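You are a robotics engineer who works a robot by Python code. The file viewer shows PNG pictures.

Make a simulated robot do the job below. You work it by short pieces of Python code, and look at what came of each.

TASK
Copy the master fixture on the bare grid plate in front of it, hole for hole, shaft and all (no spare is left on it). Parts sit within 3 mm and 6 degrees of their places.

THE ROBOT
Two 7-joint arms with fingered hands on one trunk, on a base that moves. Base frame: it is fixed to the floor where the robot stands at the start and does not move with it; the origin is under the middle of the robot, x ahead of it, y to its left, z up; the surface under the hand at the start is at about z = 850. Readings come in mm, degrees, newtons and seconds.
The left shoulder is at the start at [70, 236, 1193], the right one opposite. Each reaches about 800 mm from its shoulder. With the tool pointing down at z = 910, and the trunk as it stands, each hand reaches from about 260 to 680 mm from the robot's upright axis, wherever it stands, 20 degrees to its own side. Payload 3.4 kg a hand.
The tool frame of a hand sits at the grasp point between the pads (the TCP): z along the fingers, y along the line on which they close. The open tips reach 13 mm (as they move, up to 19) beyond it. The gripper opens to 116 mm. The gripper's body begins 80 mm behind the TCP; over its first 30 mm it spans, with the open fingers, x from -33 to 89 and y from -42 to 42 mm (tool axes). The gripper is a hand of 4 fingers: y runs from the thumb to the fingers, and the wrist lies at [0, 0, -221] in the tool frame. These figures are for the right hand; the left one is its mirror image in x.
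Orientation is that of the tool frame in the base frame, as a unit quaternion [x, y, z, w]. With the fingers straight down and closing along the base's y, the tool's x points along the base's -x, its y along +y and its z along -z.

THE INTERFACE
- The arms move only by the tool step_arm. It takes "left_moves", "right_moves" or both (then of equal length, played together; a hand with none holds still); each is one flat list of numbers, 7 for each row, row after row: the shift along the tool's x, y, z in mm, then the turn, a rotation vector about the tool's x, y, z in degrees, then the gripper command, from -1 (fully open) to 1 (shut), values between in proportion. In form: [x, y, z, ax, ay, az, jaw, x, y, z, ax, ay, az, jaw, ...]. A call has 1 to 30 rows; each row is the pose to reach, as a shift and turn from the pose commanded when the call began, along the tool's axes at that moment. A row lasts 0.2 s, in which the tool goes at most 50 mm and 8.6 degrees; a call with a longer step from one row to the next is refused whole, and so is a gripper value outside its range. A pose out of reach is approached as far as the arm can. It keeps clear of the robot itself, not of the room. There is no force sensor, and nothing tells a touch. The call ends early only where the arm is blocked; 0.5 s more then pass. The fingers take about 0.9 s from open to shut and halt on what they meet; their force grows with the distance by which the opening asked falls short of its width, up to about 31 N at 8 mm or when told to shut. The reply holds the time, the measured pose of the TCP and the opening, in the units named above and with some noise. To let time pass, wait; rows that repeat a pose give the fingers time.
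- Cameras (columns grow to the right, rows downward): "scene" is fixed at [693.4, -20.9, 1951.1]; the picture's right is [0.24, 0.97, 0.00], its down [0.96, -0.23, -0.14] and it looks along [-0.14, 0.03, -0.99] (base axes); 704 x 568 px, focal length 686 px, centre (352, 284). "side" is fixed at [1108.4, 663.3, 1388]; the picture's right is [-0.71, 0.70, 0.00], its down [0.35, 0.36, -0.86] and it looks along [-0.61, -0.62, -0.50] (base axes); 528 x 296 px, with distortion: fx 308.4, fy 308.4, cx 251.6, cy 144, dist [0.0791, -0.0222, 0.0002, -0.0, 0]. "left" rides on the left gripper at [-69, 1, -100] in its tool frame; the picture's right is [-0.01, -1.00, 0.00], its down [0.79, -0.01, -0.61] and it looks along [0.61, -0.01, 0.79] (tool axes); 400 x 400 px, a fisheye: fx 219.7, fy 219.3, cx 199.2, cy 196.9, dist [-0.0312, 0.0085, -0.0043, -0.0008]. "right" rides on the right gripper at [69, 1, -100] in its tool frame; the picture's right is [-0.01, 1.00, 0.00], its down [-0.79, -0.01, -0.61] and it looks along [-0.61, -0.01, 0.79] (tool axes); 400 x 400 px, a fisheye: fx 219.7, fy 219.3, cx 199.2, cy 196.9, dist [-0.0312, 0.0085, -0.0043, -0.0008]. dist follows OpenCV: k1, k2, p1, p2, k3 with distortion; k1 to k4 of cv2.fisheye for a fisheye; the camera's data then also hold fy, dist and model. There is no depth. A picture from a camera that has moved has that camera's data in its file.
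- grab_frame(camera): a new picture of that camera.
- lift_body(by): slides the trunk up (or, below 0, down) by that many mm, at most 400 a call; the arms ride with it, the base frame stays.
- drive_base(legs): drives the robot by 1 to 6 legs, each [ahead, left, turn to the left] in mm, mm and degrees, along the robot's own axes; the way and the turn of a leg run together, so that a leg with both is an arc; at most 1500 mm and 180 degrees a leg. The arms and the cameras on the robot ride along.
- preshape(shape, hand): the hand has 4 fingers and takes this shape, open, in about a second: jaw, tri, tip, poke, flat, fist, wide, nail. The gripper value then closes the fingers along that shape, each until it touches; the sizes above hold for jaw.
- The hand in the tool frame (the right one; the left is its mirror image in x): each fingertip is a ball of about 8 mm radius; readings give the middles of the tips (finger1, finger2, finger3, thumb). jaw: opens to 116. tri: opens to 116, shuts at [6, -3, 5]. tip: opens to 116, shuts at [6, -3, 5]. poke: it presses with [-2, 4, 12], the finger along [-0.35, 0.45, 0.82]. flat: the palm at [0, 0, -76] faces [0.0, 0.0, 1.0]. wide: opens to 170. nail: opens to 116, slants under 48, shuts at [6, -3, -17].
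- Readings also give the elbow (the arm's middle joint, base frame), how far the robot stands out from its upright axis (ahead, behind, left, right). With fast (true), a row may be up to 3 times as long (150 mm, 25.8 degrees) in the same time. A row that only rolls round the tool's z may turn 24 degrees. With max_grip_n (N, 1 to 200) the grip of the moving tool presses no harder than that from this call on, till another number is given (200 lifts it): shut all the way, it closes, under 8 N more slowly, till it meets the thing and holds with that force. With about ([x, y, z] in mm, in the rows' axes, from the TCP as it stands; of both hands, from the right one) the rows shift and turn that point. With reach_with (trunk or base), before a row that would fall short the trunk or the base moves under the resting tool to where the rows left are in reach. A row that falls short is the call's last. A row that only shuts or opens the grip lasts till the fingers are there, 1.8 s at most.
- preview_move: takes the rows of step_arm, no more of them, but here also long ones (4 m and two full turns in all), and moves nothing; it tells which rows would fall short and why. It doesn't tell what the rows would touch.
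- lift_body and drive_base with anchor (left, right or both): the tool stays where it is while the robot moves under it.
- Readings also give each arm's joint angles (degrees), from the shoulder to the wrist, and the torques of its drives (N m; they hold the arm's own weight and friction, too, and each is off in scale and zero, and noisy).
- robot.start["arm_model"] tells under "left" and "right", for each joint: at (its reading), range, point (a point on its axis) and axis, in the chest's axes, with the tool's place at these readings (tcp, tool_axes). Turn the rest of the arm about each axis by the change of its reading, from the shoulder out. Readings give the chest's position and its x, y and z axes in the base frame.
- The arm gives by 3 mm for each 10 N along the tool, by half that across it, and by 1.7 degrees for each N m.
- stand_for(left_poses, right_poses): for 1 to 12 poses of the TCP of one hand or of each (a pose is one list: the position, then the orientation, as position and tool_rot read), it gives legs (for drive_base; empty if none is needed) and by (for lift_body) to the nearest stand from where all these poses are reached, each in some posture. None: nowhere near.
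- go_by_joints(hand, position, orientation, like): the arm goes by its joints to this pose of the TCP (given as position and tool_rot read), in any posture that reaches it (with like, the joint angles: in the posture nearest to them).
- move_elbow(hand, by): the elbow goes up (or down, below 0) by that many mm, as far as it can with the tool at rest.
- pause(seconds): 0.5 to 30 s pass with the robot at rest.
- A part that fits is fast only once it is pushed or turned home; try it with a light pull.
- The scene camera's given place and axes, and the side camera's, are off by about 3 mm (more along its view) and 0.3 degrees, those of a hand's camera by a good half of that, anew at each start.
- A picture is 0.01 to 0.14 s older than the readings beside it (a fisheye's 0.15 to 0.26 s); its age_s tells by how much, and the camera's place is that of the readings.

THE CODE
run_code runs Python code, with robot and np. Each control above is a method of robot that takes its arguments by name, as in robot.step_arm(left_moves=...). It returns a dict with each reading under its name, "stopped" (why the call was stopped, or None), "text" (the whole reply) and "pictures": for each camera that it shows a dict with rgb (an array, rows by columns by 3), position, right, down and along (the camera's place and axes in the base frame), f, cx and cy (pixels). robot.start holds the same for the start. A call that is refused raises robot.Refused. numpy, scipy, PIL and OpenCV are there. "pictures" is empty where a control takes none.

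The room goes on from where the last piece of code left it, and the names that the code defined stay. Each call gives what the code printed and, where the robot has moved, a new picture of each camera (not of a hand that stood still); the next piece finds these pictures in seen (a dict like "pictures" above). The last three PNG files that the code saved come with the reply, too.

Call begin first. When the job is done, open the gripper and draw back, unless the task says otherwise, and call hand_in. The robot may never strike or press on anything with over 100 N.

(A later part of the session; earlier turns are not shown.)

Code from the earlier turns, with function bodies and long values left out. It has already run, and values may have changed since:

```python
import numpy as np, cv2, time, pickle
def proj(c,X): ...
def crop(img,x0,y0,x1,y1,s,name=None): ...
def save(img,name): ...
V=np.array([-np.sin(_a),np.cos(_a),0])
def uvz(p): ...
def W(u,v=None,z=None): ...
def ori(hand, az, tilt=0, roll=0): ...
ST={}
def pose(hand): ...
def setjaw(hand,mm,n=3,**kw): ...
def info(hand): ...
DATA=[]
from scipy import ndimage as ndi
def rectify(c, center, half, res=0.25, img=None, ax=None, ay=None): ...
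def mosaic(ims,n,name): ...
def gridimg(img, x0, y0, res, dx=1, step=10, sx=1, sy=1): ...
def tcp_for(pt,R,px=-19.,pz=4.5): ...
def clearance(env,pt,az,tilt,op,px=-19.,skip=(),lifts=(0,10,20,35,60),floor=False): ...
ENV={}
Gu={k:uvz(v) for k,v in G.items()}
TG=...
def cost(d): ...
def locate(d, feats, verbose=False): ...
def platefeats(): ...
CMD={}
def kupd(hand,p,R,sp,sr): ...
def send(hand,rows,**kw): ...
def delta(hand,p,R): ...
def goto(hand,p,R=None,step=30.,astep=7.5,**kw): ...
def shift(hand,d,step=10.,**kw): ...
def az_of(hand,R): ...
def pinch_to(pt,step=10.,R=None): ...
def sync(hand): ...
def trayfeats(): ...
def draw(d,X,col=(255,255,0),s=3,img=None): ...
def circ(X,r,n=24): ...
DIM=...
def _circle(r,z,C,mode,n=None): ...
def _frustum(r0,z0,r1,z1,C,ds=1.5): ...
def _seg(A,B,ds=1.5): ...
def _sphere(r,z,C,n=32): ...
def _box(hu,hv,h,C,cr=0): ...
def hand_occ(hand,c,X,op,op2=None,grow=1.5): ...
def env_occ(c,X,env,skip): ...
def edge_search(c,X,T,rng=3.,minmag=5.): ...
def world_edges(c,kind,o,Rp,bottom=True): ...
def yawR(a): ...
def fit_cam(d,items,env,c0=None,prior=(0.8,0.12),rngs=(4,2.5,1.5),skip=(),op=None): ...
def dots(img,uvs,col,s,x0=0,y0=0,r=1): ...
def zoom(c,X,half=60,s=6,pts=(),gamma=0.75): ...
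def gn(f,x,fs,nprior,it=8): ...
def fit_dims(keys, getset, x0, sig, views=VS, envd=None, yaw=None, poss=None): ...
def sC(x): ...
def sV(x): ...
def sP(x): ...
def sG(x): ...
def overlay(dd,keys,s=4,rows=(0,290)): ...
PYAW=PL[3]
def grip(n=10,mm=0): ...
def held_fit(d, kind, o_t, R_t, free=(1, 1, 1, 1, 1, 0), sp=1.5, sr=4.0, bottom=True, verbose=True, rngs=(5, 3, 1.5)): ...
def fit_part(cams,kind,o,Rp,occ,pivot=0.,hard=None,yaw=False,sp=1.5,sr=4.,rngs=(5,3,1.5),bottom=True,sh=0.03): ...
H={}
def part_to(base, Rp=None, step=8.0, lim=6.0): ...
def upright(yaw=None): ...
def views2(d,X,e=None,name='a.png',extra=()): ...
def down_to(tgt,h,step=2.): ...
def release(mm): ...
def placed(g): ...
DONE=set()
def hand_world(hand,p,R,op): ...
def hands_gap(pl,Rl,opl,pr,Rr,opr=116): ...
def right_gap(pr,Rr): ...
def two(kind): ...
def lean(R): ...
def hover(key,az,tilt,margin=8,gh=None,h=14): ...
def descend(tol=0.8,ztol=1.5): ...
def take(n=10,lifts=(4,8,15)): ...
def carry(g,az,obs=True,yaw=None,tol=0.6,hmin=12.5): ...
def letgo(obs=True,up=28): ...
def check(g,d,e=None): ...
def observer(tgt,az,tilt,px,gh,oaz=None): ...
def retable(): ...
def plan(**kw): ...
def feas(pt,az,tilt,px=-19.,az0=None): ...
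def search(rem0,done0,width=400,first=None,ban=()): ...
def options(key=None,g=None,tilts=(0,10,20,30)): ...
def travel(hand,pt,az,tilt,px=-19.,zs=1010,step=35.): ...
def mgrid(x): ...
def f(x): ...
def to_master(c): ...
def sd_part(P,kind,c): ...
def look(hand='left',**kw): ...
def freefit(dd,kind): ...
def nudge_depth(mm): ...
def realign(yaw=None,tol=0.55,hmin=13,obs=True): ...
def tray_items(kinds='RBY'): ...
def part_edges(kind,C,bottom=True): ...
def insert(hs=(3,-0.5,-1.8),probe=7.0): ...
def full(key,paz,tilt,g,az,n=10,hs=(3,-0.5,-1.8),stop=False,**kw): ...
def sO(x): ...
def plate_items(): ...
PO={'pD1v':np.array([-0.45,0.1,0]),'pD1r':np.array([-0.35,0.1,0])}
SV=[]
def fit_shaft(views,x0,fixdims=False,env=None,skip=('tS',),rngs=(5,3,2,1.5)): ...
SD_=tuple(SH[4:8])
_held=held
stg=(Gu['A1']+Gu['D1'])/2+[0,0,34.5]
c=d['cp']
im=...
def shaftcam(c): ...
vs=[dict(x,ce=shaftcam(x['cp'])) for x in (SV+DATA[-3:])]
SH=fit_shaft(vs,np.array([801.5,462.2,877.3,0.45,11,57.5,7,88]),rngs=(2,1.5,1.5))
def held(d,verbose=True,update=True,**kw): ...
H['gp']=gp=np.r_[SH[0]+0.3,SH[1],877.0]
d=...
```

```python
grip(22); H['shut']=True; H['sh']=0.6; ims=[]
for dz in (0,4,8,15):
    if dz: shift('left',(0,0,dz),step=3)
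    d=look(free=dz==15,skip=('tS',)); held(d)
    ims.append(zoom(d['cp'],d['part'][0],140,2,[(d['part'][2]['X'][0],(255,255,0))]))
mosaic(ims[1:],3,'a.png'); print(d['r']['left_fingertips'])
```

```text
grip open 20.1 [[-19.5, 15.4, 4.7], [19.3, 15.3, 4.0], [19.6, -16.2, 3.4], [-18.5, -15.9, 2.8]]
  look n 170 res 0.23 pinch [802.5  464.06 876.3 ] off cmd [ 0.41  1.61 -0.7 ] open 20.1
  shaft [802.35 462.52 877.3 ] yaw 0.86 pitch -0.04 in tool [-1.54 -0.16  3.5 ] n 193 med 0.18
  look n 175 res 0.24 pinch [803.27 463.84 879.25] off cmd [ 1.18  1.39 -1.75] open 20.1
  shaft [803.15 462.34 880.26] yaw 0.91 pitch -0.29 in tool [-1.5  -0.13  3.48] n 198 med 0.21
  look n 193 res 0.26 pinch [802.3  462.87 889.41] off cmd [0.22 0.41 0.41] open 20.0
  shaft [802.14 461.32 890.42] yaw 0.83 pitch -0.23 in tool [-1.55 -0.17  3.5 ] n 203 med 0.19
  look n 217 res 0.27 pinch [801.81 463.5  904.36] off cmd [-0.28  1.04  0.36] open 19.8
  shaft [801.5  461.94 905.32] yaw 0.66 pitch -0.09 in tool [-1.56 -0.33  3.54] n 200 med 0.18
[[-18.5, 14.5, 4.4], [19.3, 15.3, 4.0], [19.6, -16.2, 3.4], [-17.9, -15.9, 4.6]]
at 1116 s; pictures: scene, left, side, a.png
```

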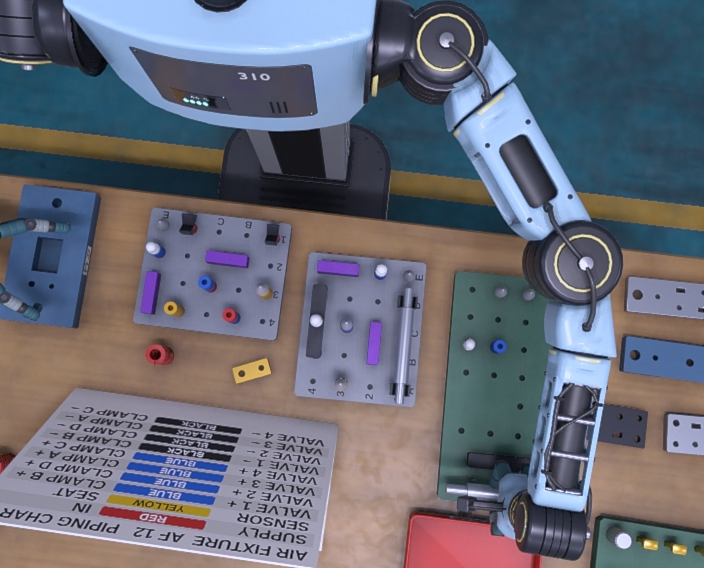

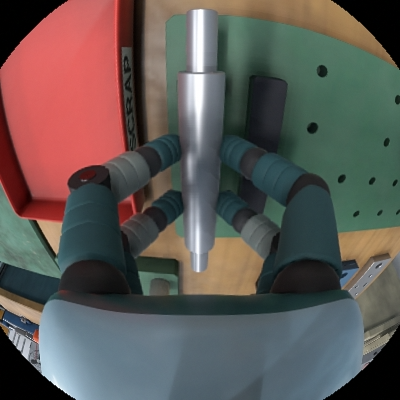

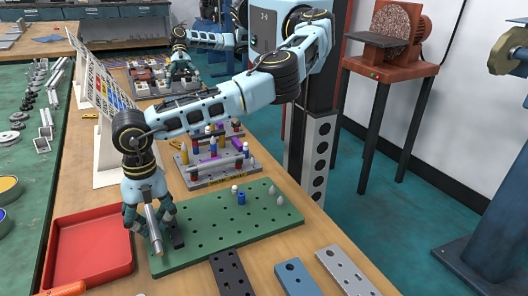

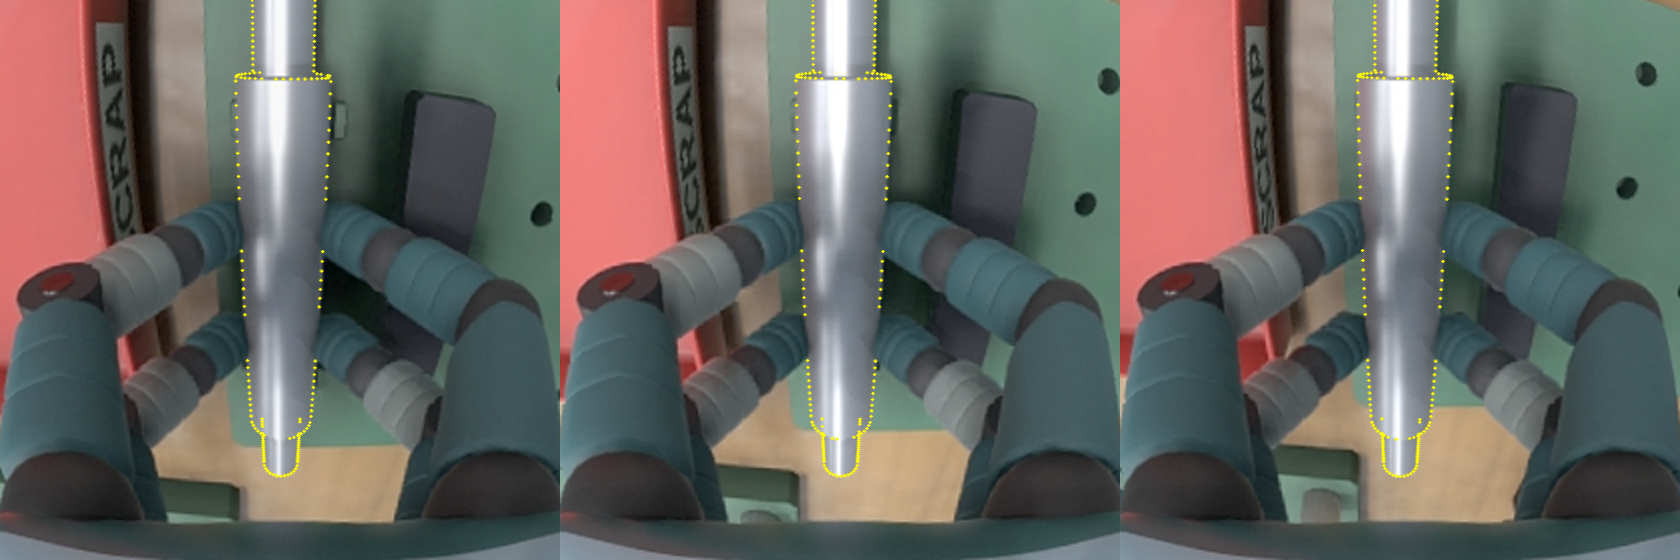

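```python
del ENV['tS']; H['sh']=0.1
stg=(Gu['A1']+Gu['D1'])/2+[-0.2,0.15,34.8]; H['tgt']=stg; H['g']='shaft'
print(hands_gap(tcp_for(W(stg),ori('left',270,0),0),ori('left',270,0),30,*pose('right')))
travel('left',[650,440,1010],270,0,px=0.,step=25)
travel('left',[590,100,1010],270,0,px=0.,step=25)
travel('left',stg+[0,0,55],270+PYAW,0,px=0.,step=25); d=look(); held(d); info('left')
syaw=PYAW-0.2
part_to(stg+[0,0,25],yawR(syaw)); d=look(); held(d)
part_to(stg+[0,0,13],yawR(syaw)); d=look(); held(d); print(stg)
def shaftview(d,name='a.png'):
    c=d['cp']; im=crop((255*(c['rgb']/255.)**0.8).astype(np.uint8),120,0,280,300,3.6)
    dots(im,proj(c,d['part'][2]['X'][0]),(255,255,0),3.6,120,0)
    for k in ('pD1v','pA1v'): dots(im,proj(c,world_edges(c,'V',W(ENV[k][1]+PO.get(k,0)),yawR(PYAW))[0]),(0,255,0),3.6,120,0)
    save(np.hstack([im,crop((255*(c['rgb']/255.)**0.8).astype(np.uint8),150,20,250,128,10)]),name)
shaftview(d)
```

```text
131.18791668699396
  look n 651 res 0.18 pinch [447.19  -0.8  955.69] off cmd [ 1.09 -1.96 -0.11] open 18.9
  shaft [446.59  -2.45 956.54] yaw -1.36 pitch 0.49 in tool [-1.66 -0.57  3.65] n 177 med 0.30
left uvz [447.63  -0.11 960.8 ] open 18.9 joints [79.6, 7.5, -94.0, 124.3, 78.3, -91.3, 115.9] elbow [ 556.  286. 1182.]
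  look n 614 res 0.23 pinch [445.86   1.73 925.41] off cmd [-0.82 -1.09  0.47] open 18.9
  shaft [445.25   0.16 926.19] yaw -0.90 pitch 0.13 in tool [-1.58 -0.6   3.73] n 194 med 0.25
  look n 586 res 0.24 pinch [446.87   2.14 913.16] off cmd [ 0.17 -0.6   0.14] open 18.9
  shaft [446.26   0.45 913.92] yaw -0.89 pitch 0.19 in tool [-1.69 -0.6   3.75] n 176 med 0.24
[446.1    1.16 900.8 ]
at 1133 s; pictures: scene, left, side, a.png
```

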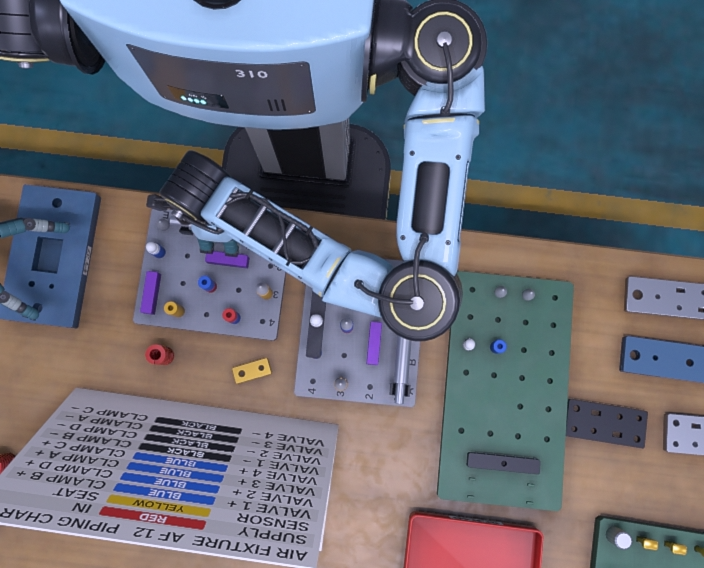

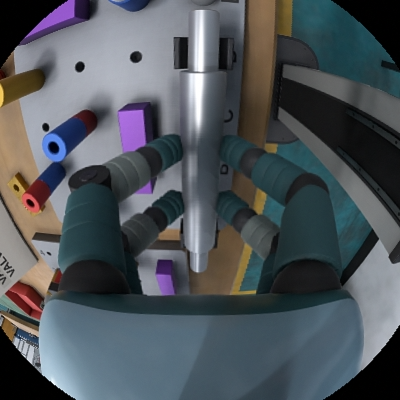

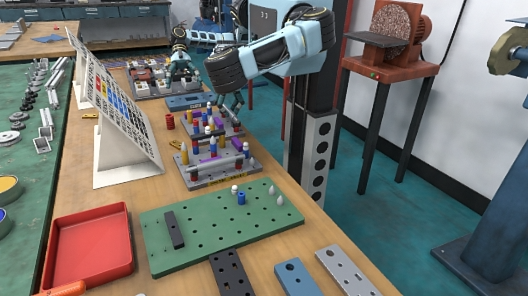

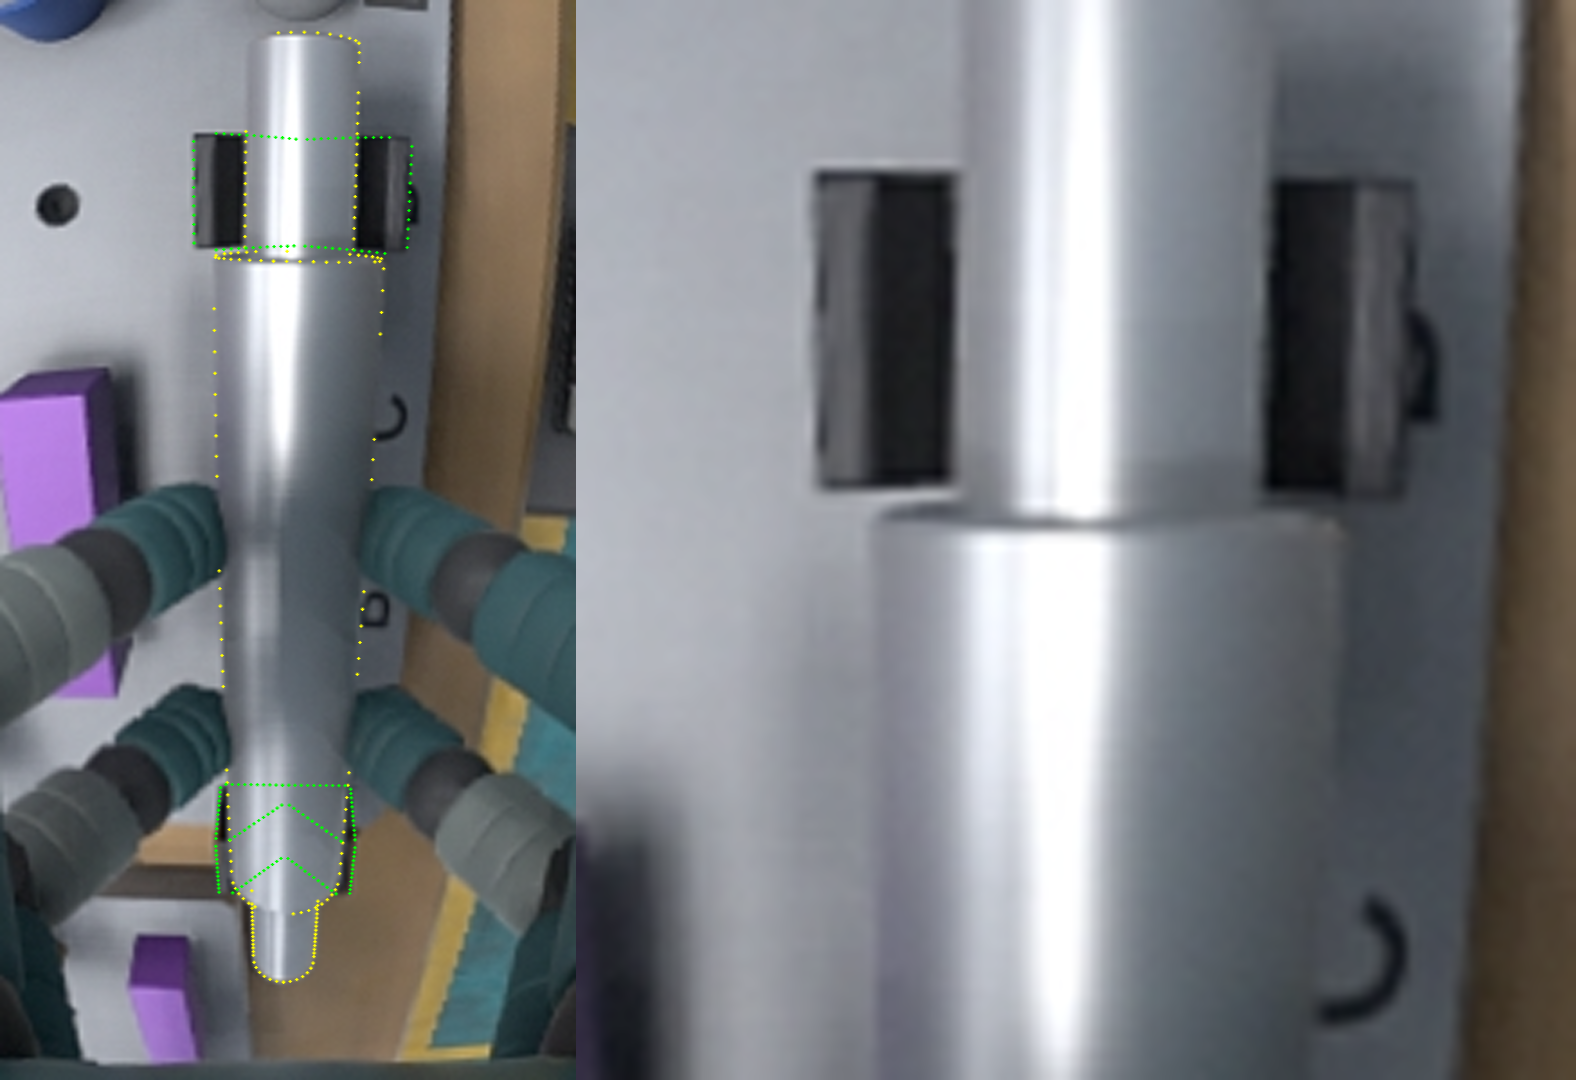

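```python
for i in range(4):
    part_to(stg+[0,0,11.5-2*(i%2)],step=2); d=look(); o1,R1=held(d)
    if abs(uvz(o1)[1]-stg[1])<0.45 and i>0: break
o_ref=H['o'].copy(); H['sh']=0.5
for h in (4,1.5,-0.3):
    Rh=CMD['left']['R']; goto('left',W(stg+[0,0,h])-Rh@o_ref,Rh,step=1.5); d=look(free=False); o1,R1=held(d)
    if uvz(o1)[2]-stg[2]>h+1.8: print('held up'); break
shaftview(d); e=look('right'); save(np.ascontiguousarray(zoom(e['cp'],W(stg)-40*V,40,10,[])[::-1,::-1]),'b.png')
```

```text
look n 582 res 0.24 pinch [445.72   1.98 911.28] off cmd [-0.98 -0.87 -0.26] open 18.9
  shaft [445.13   0.09 912.03] yaw -0.92 pitch 0.24 in tool [-1.9  -0.57  3.76] n 184 med 0.27
  look n 579 res 0.24 pinch [446.53   3.53 909.47] off cmd [-0.16  0.47 -0.08] open 18.7
  shaft [445.96   1.87 910.22] yaw -0.84 pitch 0.10 in tool [-1.66 -0.55  3.76] n 191 med 0.23
  look n 572 res 0.25 pinch [446.54   3.45 910.73] off cmd [-0.12  0.64 -0.82] open 18.7
  shaft [445.97   1.8  911.49] yaw -0.87 pitch 0.05 in tool [-1.66 -0.55  3.75] n 186 med 0.24
  look n 593 res 0.24 pinch [446.53   2.31 909.49] off cmd [-0.14 -0.49 -0.04] open 18.7
  shaft [445.97   0.65 910.26] yaw -0.87 pitch 0.07 in tool [-1.67 -0.55  3.74] n 183 med 0.24
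  look n 583 res 0.25 pinch [446.45   3.08 904.85] off cmd [-0.2   0.25  0.82] open 18.9
  shaft [446.02   1.42 905.69] yaw -0.75 pitch -0.02 in tool [-1.66 -0.42  3.67] n 183 med 0.24
  look n 566 res 0.25 pinch [446.29   3.02 901.91] off cmd [-0.37  0.19  0.37] open 18.9
  shaft [445.88   1.37 902.74] yaw -0.77 pitch -0.02 in tool [-1.65 -0.39  3.68] n 183 med 0.25
  look n 564 res 0.27 pinch [446.49   3.17 900.69] off cmd [-0.17  0.35  0.96] open 18.9
  shaft [446.06   1.53 901.61] yaw -0.96 pitch 0.03 in tool [-1.65 -0.4   3.6 ] n 182 med 0.21
at 1142 s; pictures: scene, left, side, a.png, b.png
```

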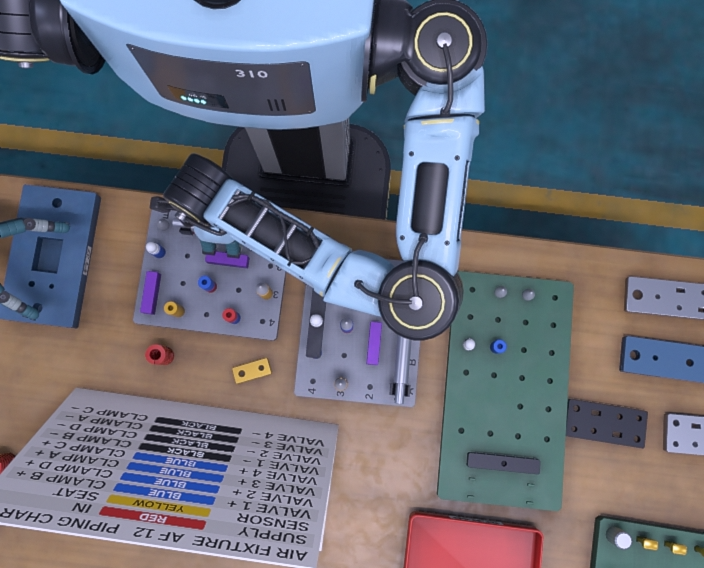

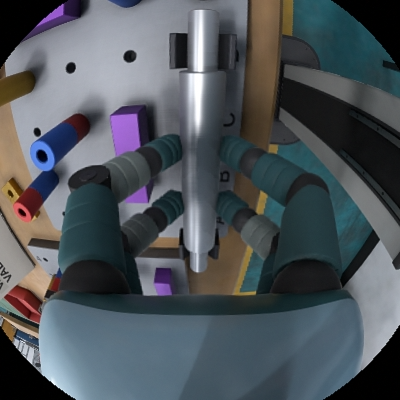

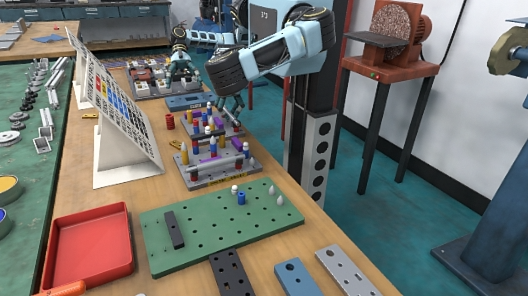

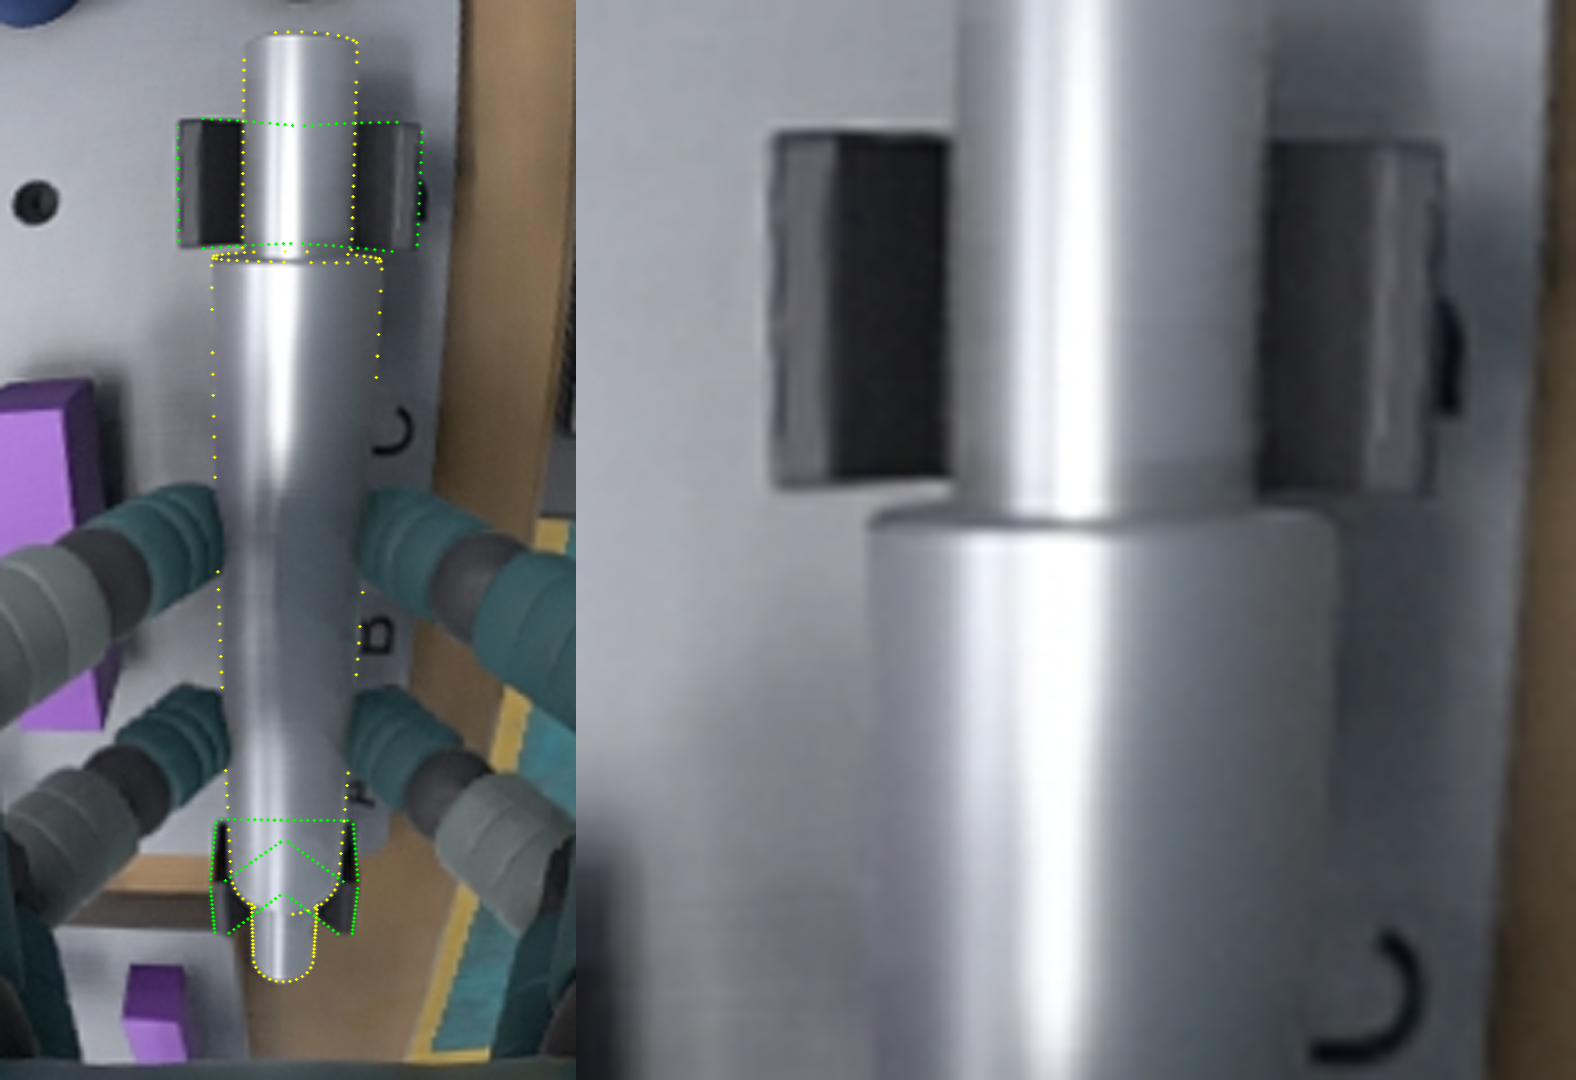

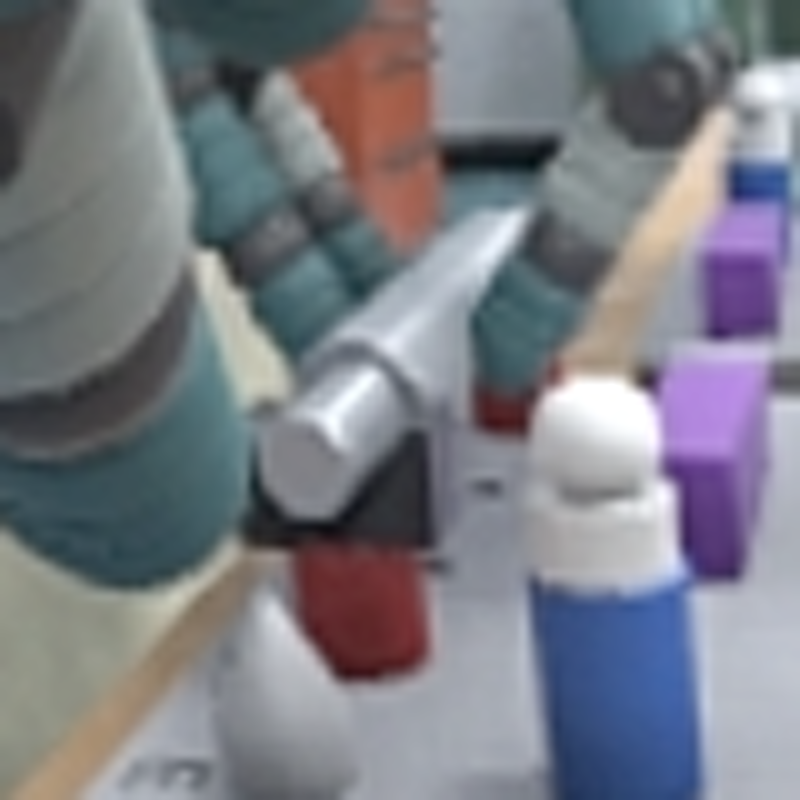

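```python
import inspect
print(info('left'))
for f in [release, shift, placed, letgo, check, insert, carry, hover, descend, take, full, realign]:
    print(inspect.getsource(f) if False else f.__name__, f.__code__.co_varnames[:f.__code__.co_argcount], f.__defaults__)
print(H if not isinstance(H,dict) else {k:(v if not hasattr(v,'shape') else np.round(v,2)) for k,v in H.items()})
print(TG)
print(DONE)
r=robot.grab_frame(camera='left')
from PIL import Image
Image.fromarray(r['pictures']['left']['rgb']).resize((800,800),Image.LANCZOS).save('a.png')
r=robot.grab_frame(camera='right')
Image.fromarray(r['pictures']['right']['rgb']).resize((800,800),Image.LANCZOS).save('b.png')
```

```text
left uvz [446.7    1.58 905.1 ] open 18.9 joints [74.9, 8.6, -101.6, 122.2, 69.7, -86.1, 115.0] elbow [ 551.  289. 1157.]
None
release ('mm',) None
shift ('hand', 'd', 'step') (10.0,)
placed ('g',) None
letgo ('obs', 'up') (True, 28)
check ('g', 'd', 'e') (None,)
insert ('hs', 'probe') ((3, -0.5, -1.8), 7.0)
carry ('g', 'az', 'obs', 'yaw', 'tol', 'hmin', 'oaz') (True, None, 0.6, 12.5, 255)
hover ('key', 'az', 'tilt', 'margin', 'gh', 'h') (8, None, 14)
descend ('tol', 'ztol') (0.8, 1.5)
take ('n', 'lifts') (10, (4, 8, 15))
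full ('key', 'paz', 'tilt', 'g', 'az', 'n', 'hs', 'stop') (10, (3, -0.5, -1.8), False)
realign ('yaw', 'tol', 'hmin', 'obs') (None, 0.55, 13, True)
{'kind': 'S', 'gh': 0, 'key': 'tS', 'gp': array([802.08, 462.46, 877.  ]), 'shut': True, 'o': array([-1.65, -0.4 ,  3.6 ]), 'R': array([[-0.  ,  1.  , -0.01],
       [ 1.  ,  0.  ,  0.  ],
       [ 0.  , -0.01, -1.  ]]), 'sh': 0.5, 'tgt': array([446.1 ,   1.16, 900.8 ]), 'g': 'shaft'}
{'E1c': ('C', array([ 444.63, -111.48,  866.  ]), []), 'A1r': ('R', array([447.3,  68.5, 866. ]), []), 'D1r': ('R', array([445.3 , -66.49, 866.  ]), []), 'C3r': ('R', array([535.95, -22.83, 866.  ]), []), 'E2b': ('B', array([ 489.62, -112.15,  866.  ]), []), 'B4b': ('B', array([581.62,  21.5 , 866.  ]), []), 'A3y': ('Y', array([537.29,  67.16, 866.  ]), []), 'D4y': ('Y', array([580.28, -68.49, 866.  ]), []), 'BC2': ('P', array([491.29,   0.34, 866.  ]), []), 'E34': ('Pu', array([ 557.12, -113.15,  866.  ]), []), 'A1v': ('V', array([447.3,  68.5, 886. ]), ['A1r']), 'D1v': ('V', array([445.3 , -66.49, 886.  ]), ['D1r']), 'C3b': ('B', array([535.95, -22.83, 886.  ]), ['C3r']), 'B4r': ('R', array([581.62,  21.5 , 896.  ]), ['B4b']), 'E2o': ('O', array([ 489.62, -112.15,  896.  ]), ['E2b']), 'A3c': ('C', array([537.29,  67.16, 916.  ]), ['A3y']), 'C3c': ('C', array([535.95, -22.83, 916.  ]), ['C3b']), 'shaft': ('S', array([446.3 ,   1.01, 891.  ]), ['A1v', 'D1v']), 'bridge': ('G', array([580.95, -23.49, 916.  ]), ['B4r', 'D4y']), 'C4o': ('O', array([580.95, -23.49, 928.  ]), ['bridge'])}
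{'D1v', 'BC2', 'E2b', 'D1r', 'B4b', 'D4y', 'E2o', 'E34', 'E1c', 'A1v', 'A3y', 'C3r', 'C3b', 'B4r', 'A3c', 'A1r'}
at 1142 s; pictures: a.png, b.png
```

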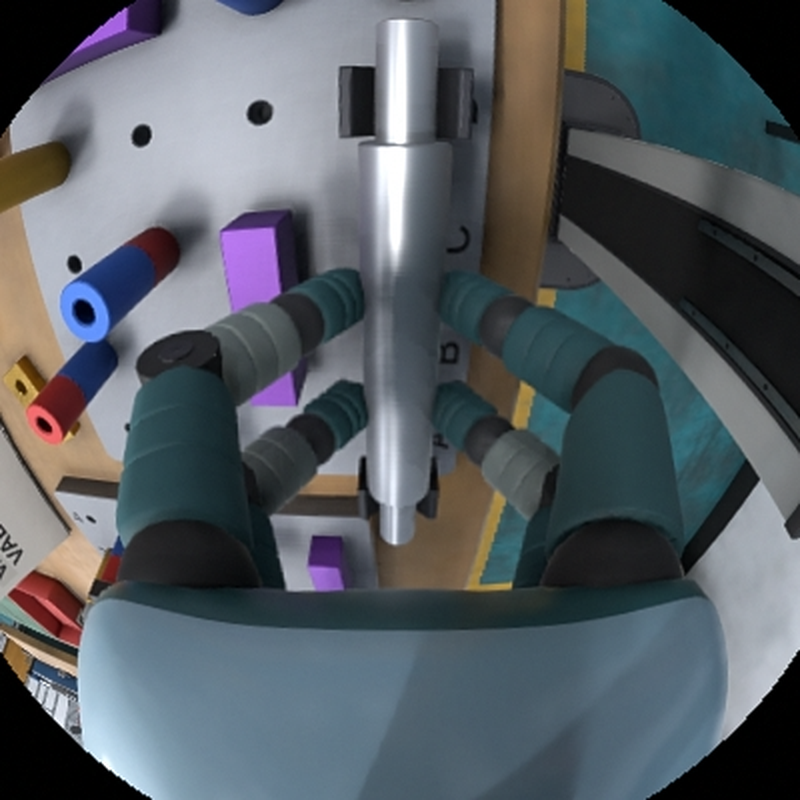

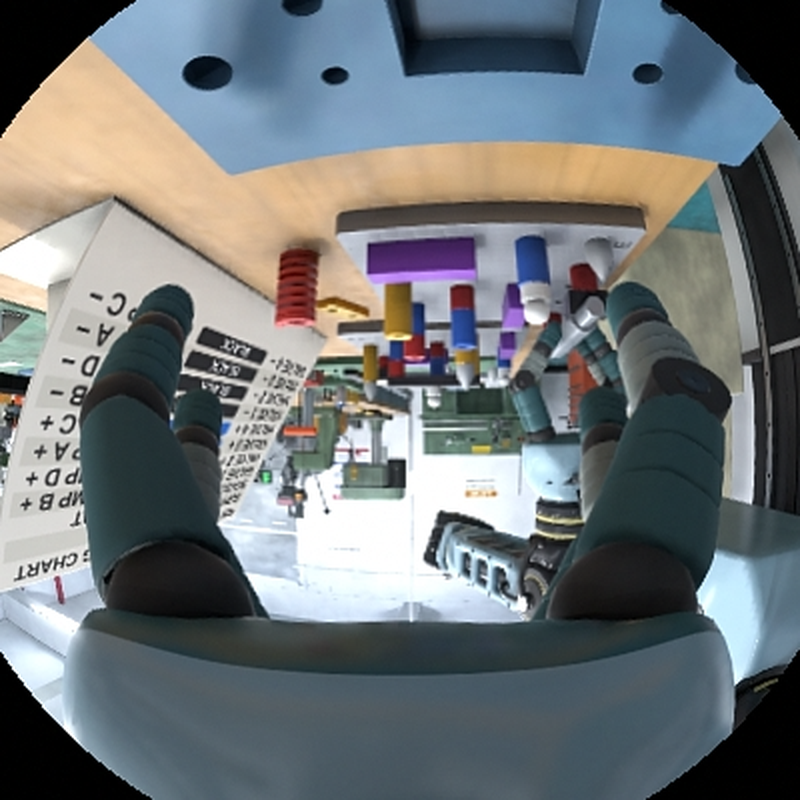

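```python
shift('left',(0,0,-0.5),step=1)
release(30)
print(info('left'))
r=robot.grab_frame(camera='left')
Image.fromarray(r['pictures']['left']['rgb']).resize((800,800),Image.LANCZOS).save('a.png')
```

```text
open 30.3
left uvz [446.2    3.52 902.5 ] open 30.3 joints [74.7, 8.6, -102.0, 122.0, 69.3, -85.8, 115.0] elbow [ 550.  292. 1155.]
None
at 1144 s; pictures: scene, left, side, a.png
```

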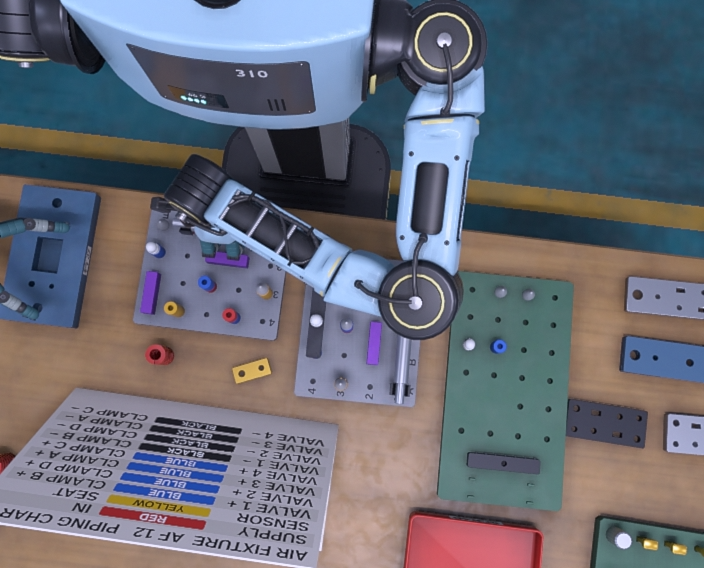

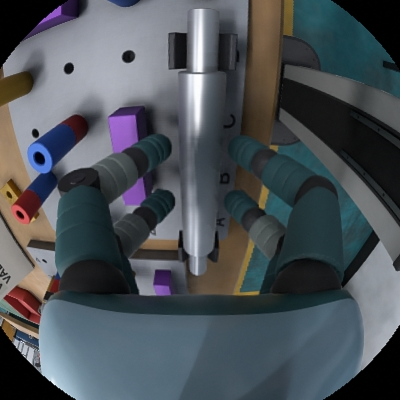

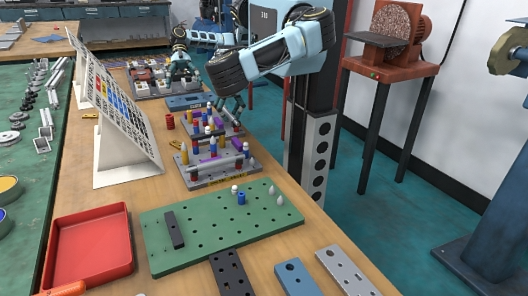

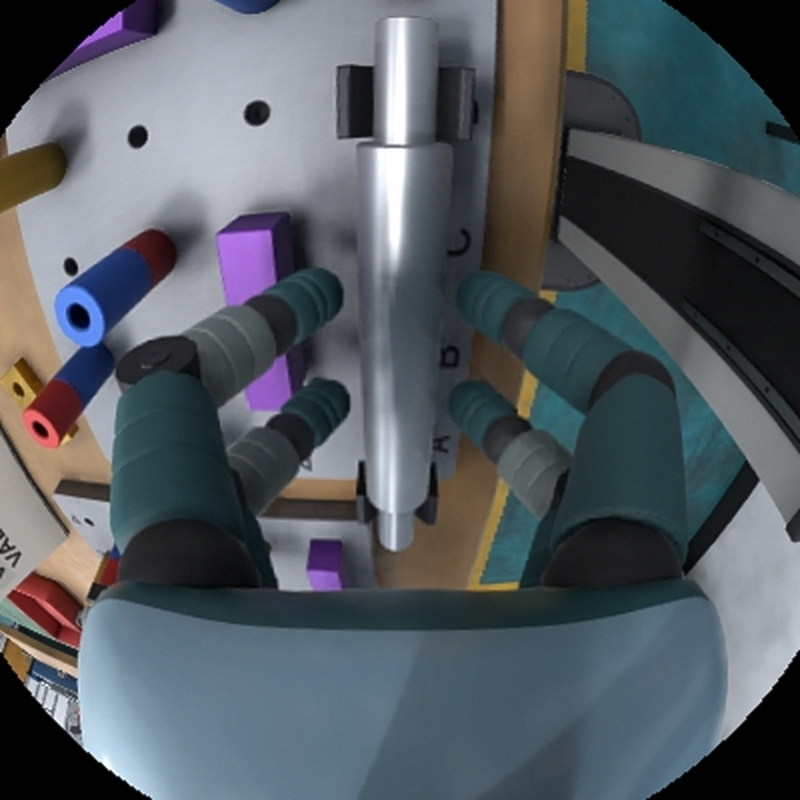

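```python
shift('left',(0,0,45),step=5)
print(info('left'))
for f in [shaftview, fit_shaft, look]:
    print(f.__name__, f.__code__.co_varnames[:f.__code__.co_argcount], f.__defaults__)
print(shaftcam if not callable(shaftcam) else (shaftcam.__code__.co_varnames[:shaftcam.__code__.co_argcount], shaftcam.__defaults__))
r=robot.grab_frame(camera='left')
Image.fromarray(r['pictures']['left']['rgb']).resize((800,800),Image.LANCZOS).save('a.png')
```

```text
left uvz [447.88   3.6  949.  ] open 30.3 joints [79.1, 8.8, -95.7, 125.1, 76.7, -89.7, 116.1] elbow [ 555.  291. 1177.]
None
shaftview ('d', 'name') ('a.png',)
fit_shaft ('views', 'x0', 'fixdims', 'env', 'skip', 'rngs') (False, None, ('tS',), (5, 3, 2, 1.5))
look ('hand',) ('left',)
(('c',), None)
at 1147 s; pictures: scene, left, side, a.png
```

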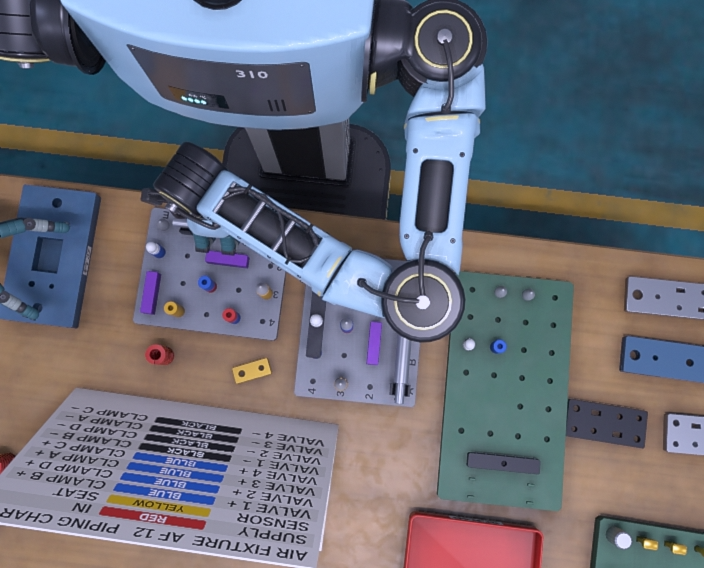

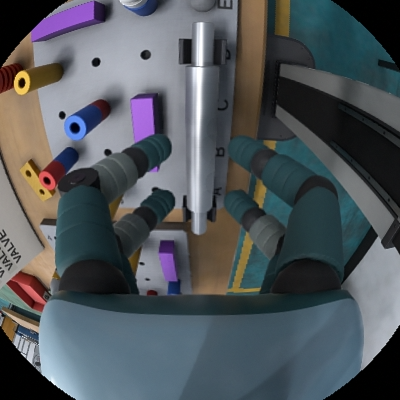

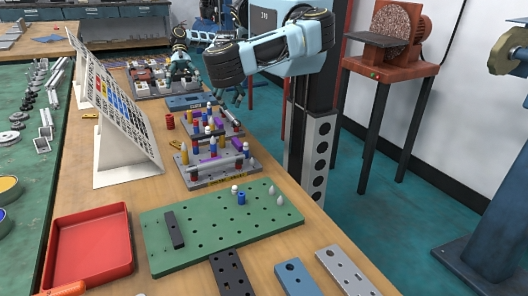

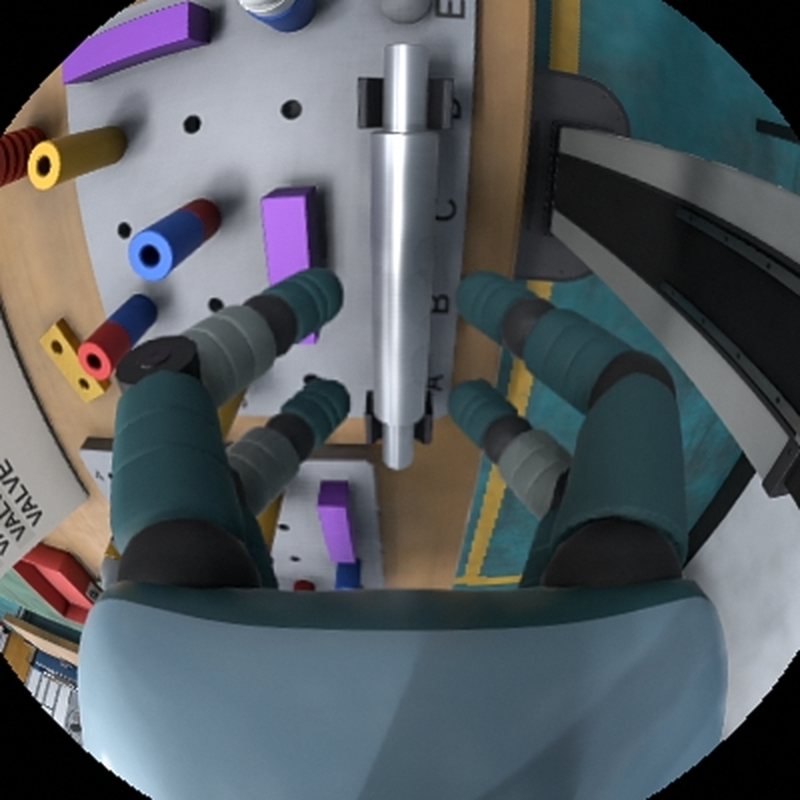

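```python
placed('shaft')
print(ENV['pshaft'])
d=look('left')
print(d.keys())
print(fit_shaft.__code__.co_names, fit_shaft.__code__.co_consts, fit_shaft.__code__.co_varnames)
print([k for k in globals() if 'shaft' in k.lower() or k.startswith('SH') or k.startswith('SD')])
```

```text
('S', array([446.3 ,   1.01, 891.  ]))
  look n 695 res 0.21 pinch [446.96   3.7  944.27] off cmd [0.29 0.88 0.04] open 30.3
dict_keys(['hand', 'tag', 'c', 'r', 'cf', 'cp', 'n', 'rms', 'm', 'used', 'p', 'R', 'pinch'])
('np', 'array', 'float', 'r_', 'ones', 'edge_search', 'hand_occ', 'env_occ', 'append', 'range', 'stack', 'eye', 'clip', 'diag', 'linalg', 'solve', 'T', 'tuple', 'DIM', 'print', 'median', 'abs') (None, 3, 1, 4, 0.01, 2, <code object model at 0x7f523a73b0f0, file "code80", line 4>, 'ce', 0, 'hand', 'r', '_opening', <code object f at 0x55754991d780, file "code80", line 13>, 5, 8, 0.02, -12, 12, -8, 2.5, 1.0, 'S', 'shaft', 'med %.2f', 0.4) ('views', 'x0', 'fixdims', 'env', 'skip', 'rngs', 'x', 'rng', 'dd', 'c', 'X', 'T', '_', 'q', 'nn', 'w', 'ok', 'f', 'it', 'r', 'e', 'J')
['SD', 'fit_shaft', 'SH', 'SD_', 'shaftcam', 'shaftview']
at 1147 s; pictures: scene, side
```

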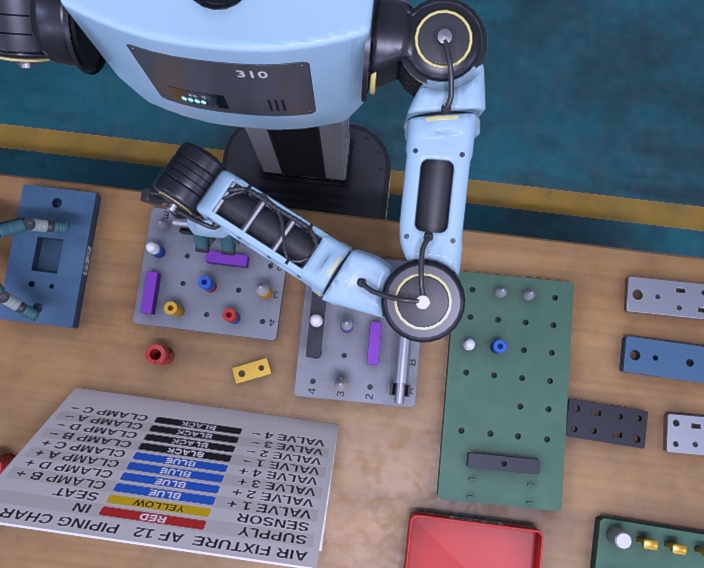

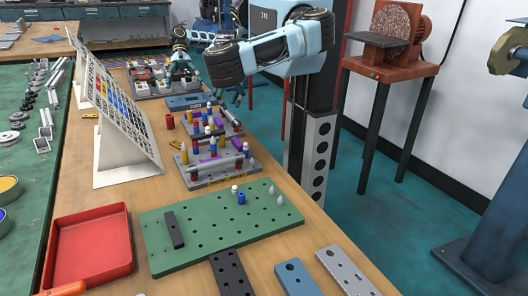

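```python
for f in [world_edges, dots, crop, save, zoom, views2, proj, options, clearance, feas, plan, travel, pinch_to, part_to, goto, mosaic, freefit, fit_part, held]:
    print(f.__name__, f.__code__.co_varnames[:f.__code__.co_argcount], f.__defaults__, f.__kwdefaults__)
print(SH, SD_ if not callable(SD_) else 'fn')
print(DIM)
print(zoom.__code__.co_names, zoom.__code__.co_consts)
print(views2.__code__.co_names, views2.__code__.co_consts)
```

```text
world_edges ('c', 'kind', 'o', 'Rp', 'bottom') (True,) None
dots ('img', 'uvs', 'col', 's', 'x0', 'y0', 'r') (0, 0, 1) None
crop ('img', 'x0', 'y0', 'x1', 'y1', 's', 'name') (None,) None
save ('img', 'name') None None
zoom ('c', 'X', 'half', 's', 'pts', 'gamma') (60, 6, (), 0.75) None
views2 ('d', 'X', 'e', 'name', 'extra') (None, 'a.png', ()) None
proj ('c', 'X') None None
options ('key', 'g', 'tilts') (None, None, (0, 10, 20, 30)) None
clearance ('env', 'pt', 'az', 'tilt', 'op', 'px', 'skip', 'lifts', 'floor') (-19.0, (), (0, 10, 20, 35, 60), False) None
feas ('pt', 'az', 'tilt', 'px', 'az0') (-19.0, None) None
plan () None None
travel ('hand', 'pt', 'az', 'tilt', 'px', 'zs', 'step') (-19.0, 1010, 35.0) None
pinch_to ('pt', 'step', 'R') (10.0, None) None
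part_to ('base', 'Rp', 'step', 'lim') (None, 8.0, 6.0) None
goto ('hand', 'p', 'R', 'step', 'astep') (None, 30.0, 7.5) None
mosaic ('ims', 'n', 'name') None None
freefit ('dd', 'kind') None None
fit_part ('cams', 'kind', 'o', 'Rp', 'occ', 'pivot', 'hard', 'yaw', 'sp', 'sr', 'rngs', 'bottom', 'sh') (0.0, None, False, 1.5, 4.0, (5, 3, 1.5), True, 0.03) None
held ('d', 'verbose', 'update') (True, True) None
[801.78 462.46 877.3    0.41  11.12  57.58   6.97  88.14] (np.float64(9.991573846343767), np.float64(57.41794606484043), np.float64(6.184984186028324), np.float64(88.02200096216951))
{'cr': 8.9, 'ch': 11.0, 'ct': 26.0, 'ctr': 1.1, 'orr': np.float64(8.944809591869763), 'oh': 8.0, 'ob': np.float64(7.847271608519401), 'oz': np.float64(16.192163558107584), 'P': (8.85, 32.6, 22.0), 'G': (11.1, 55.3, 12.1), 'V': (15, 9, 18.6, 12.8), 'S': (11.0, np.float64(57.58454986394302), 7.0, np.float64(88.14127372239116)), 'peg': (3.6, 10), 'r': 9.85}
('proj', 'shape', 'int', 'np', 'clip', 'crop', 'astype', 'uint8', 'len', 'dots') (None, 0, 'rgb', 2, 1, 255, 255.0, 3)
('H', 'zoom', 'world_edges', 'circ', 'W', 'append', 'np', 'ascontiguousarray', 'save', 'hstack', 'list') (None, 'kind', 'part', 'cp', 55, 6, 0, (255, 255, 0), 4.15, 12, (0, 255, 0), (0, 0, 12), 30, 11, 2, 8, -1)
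at 1147 s; pictures: none, as the robot has not moved
```

```python
def overlay(d, keys, name, s=2.5, box=None):
    c=d['cp']
    img=(255*(c['rgb']/255.0)**0.85).astype(np.uint8)
    x0,y0,x1,y1=box or (0,0,400,400)
    im=crop(img,x0,y0,x1,y1,s)
    for k in keys:
        kind,pos=ENV[k][0],ENV[k][1]
        Rp=yawR(PYAW-(90 if kind=='Pu' else 0))
        if kind=='Pu': kind='P'
        X=world_edges(c,kind,W(*pos),Rp)
        X=X[0] if isinstance(X,tuple) else X
        im=dots(im,proj(c,X),(0,255,0),s,x0,y0) if dots(im,proj(c,X[:1]),(0,255,0),s,x0,y0) is not None else (dots(im,proj(c,X),(0,255,0),s,x0,y0) or im)
    if name: save(im,name)
    return im
try:
    overlay(d,['pshaft','pA1v','pD1v'],'a.png',4,(110,0,290,260))
except Exception as ex:
    import traceback; traceback.print_exc()
```

```text
at 1147 s; pictures: a.png
```

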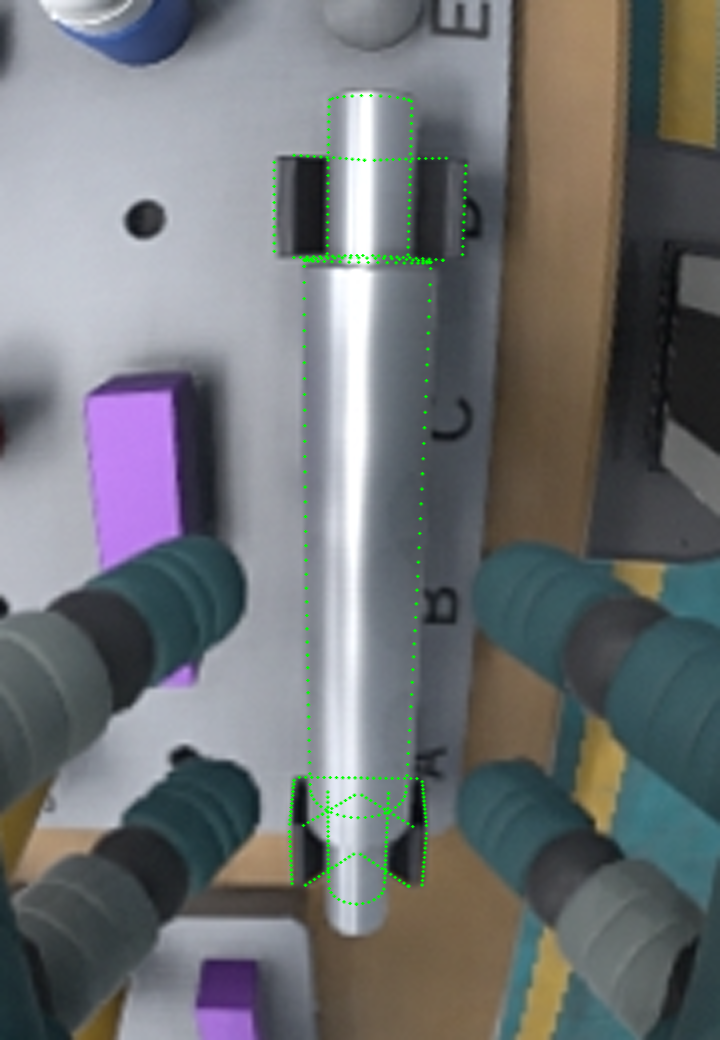

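```python
def overlay(d, keys, name, s=2.5, box=None, env=None, c=None, gam=0.85):
    env=env or ENV
    c=c or d['cp']
    img=(255*(c['rgb']/255.0)**gam).astype(np.uint8)
    x0,y0,x1,y1=box or (0,0,400,400)
    im=crop(img,x0,y0,x1,y1,s)
    for k in keys:
        kind,pos=env[k][0],np.array(env[k][1],float)
        Rp=yawR(PYAW-(90 if kind=='Pu' else 0))
        if kind=='Pu': kind='P'
        if kind=='S': pos=pos+[0,0,10.0]
        X=world_edges(c,kind,W(*pos),Rp)
        X=X[0] if isinstance(X,tuple) else X
        o=dots(im,proj(c,X),(0,255,0),s,x0,y0)
        if o is not None: im=o
    if name: save(im,name)
    return im
overlay(d,['pshaft','pA1v','pD1v'],'a.png',4,(110,0,290,260))
e=look('right')
overlay(e,['pshaft','pA1v','pD1v','pD1r'],'b.png',9,(250,110,340,200))
```

```text
at 1148 s; pictures: scene, side, a.png, b.png
```

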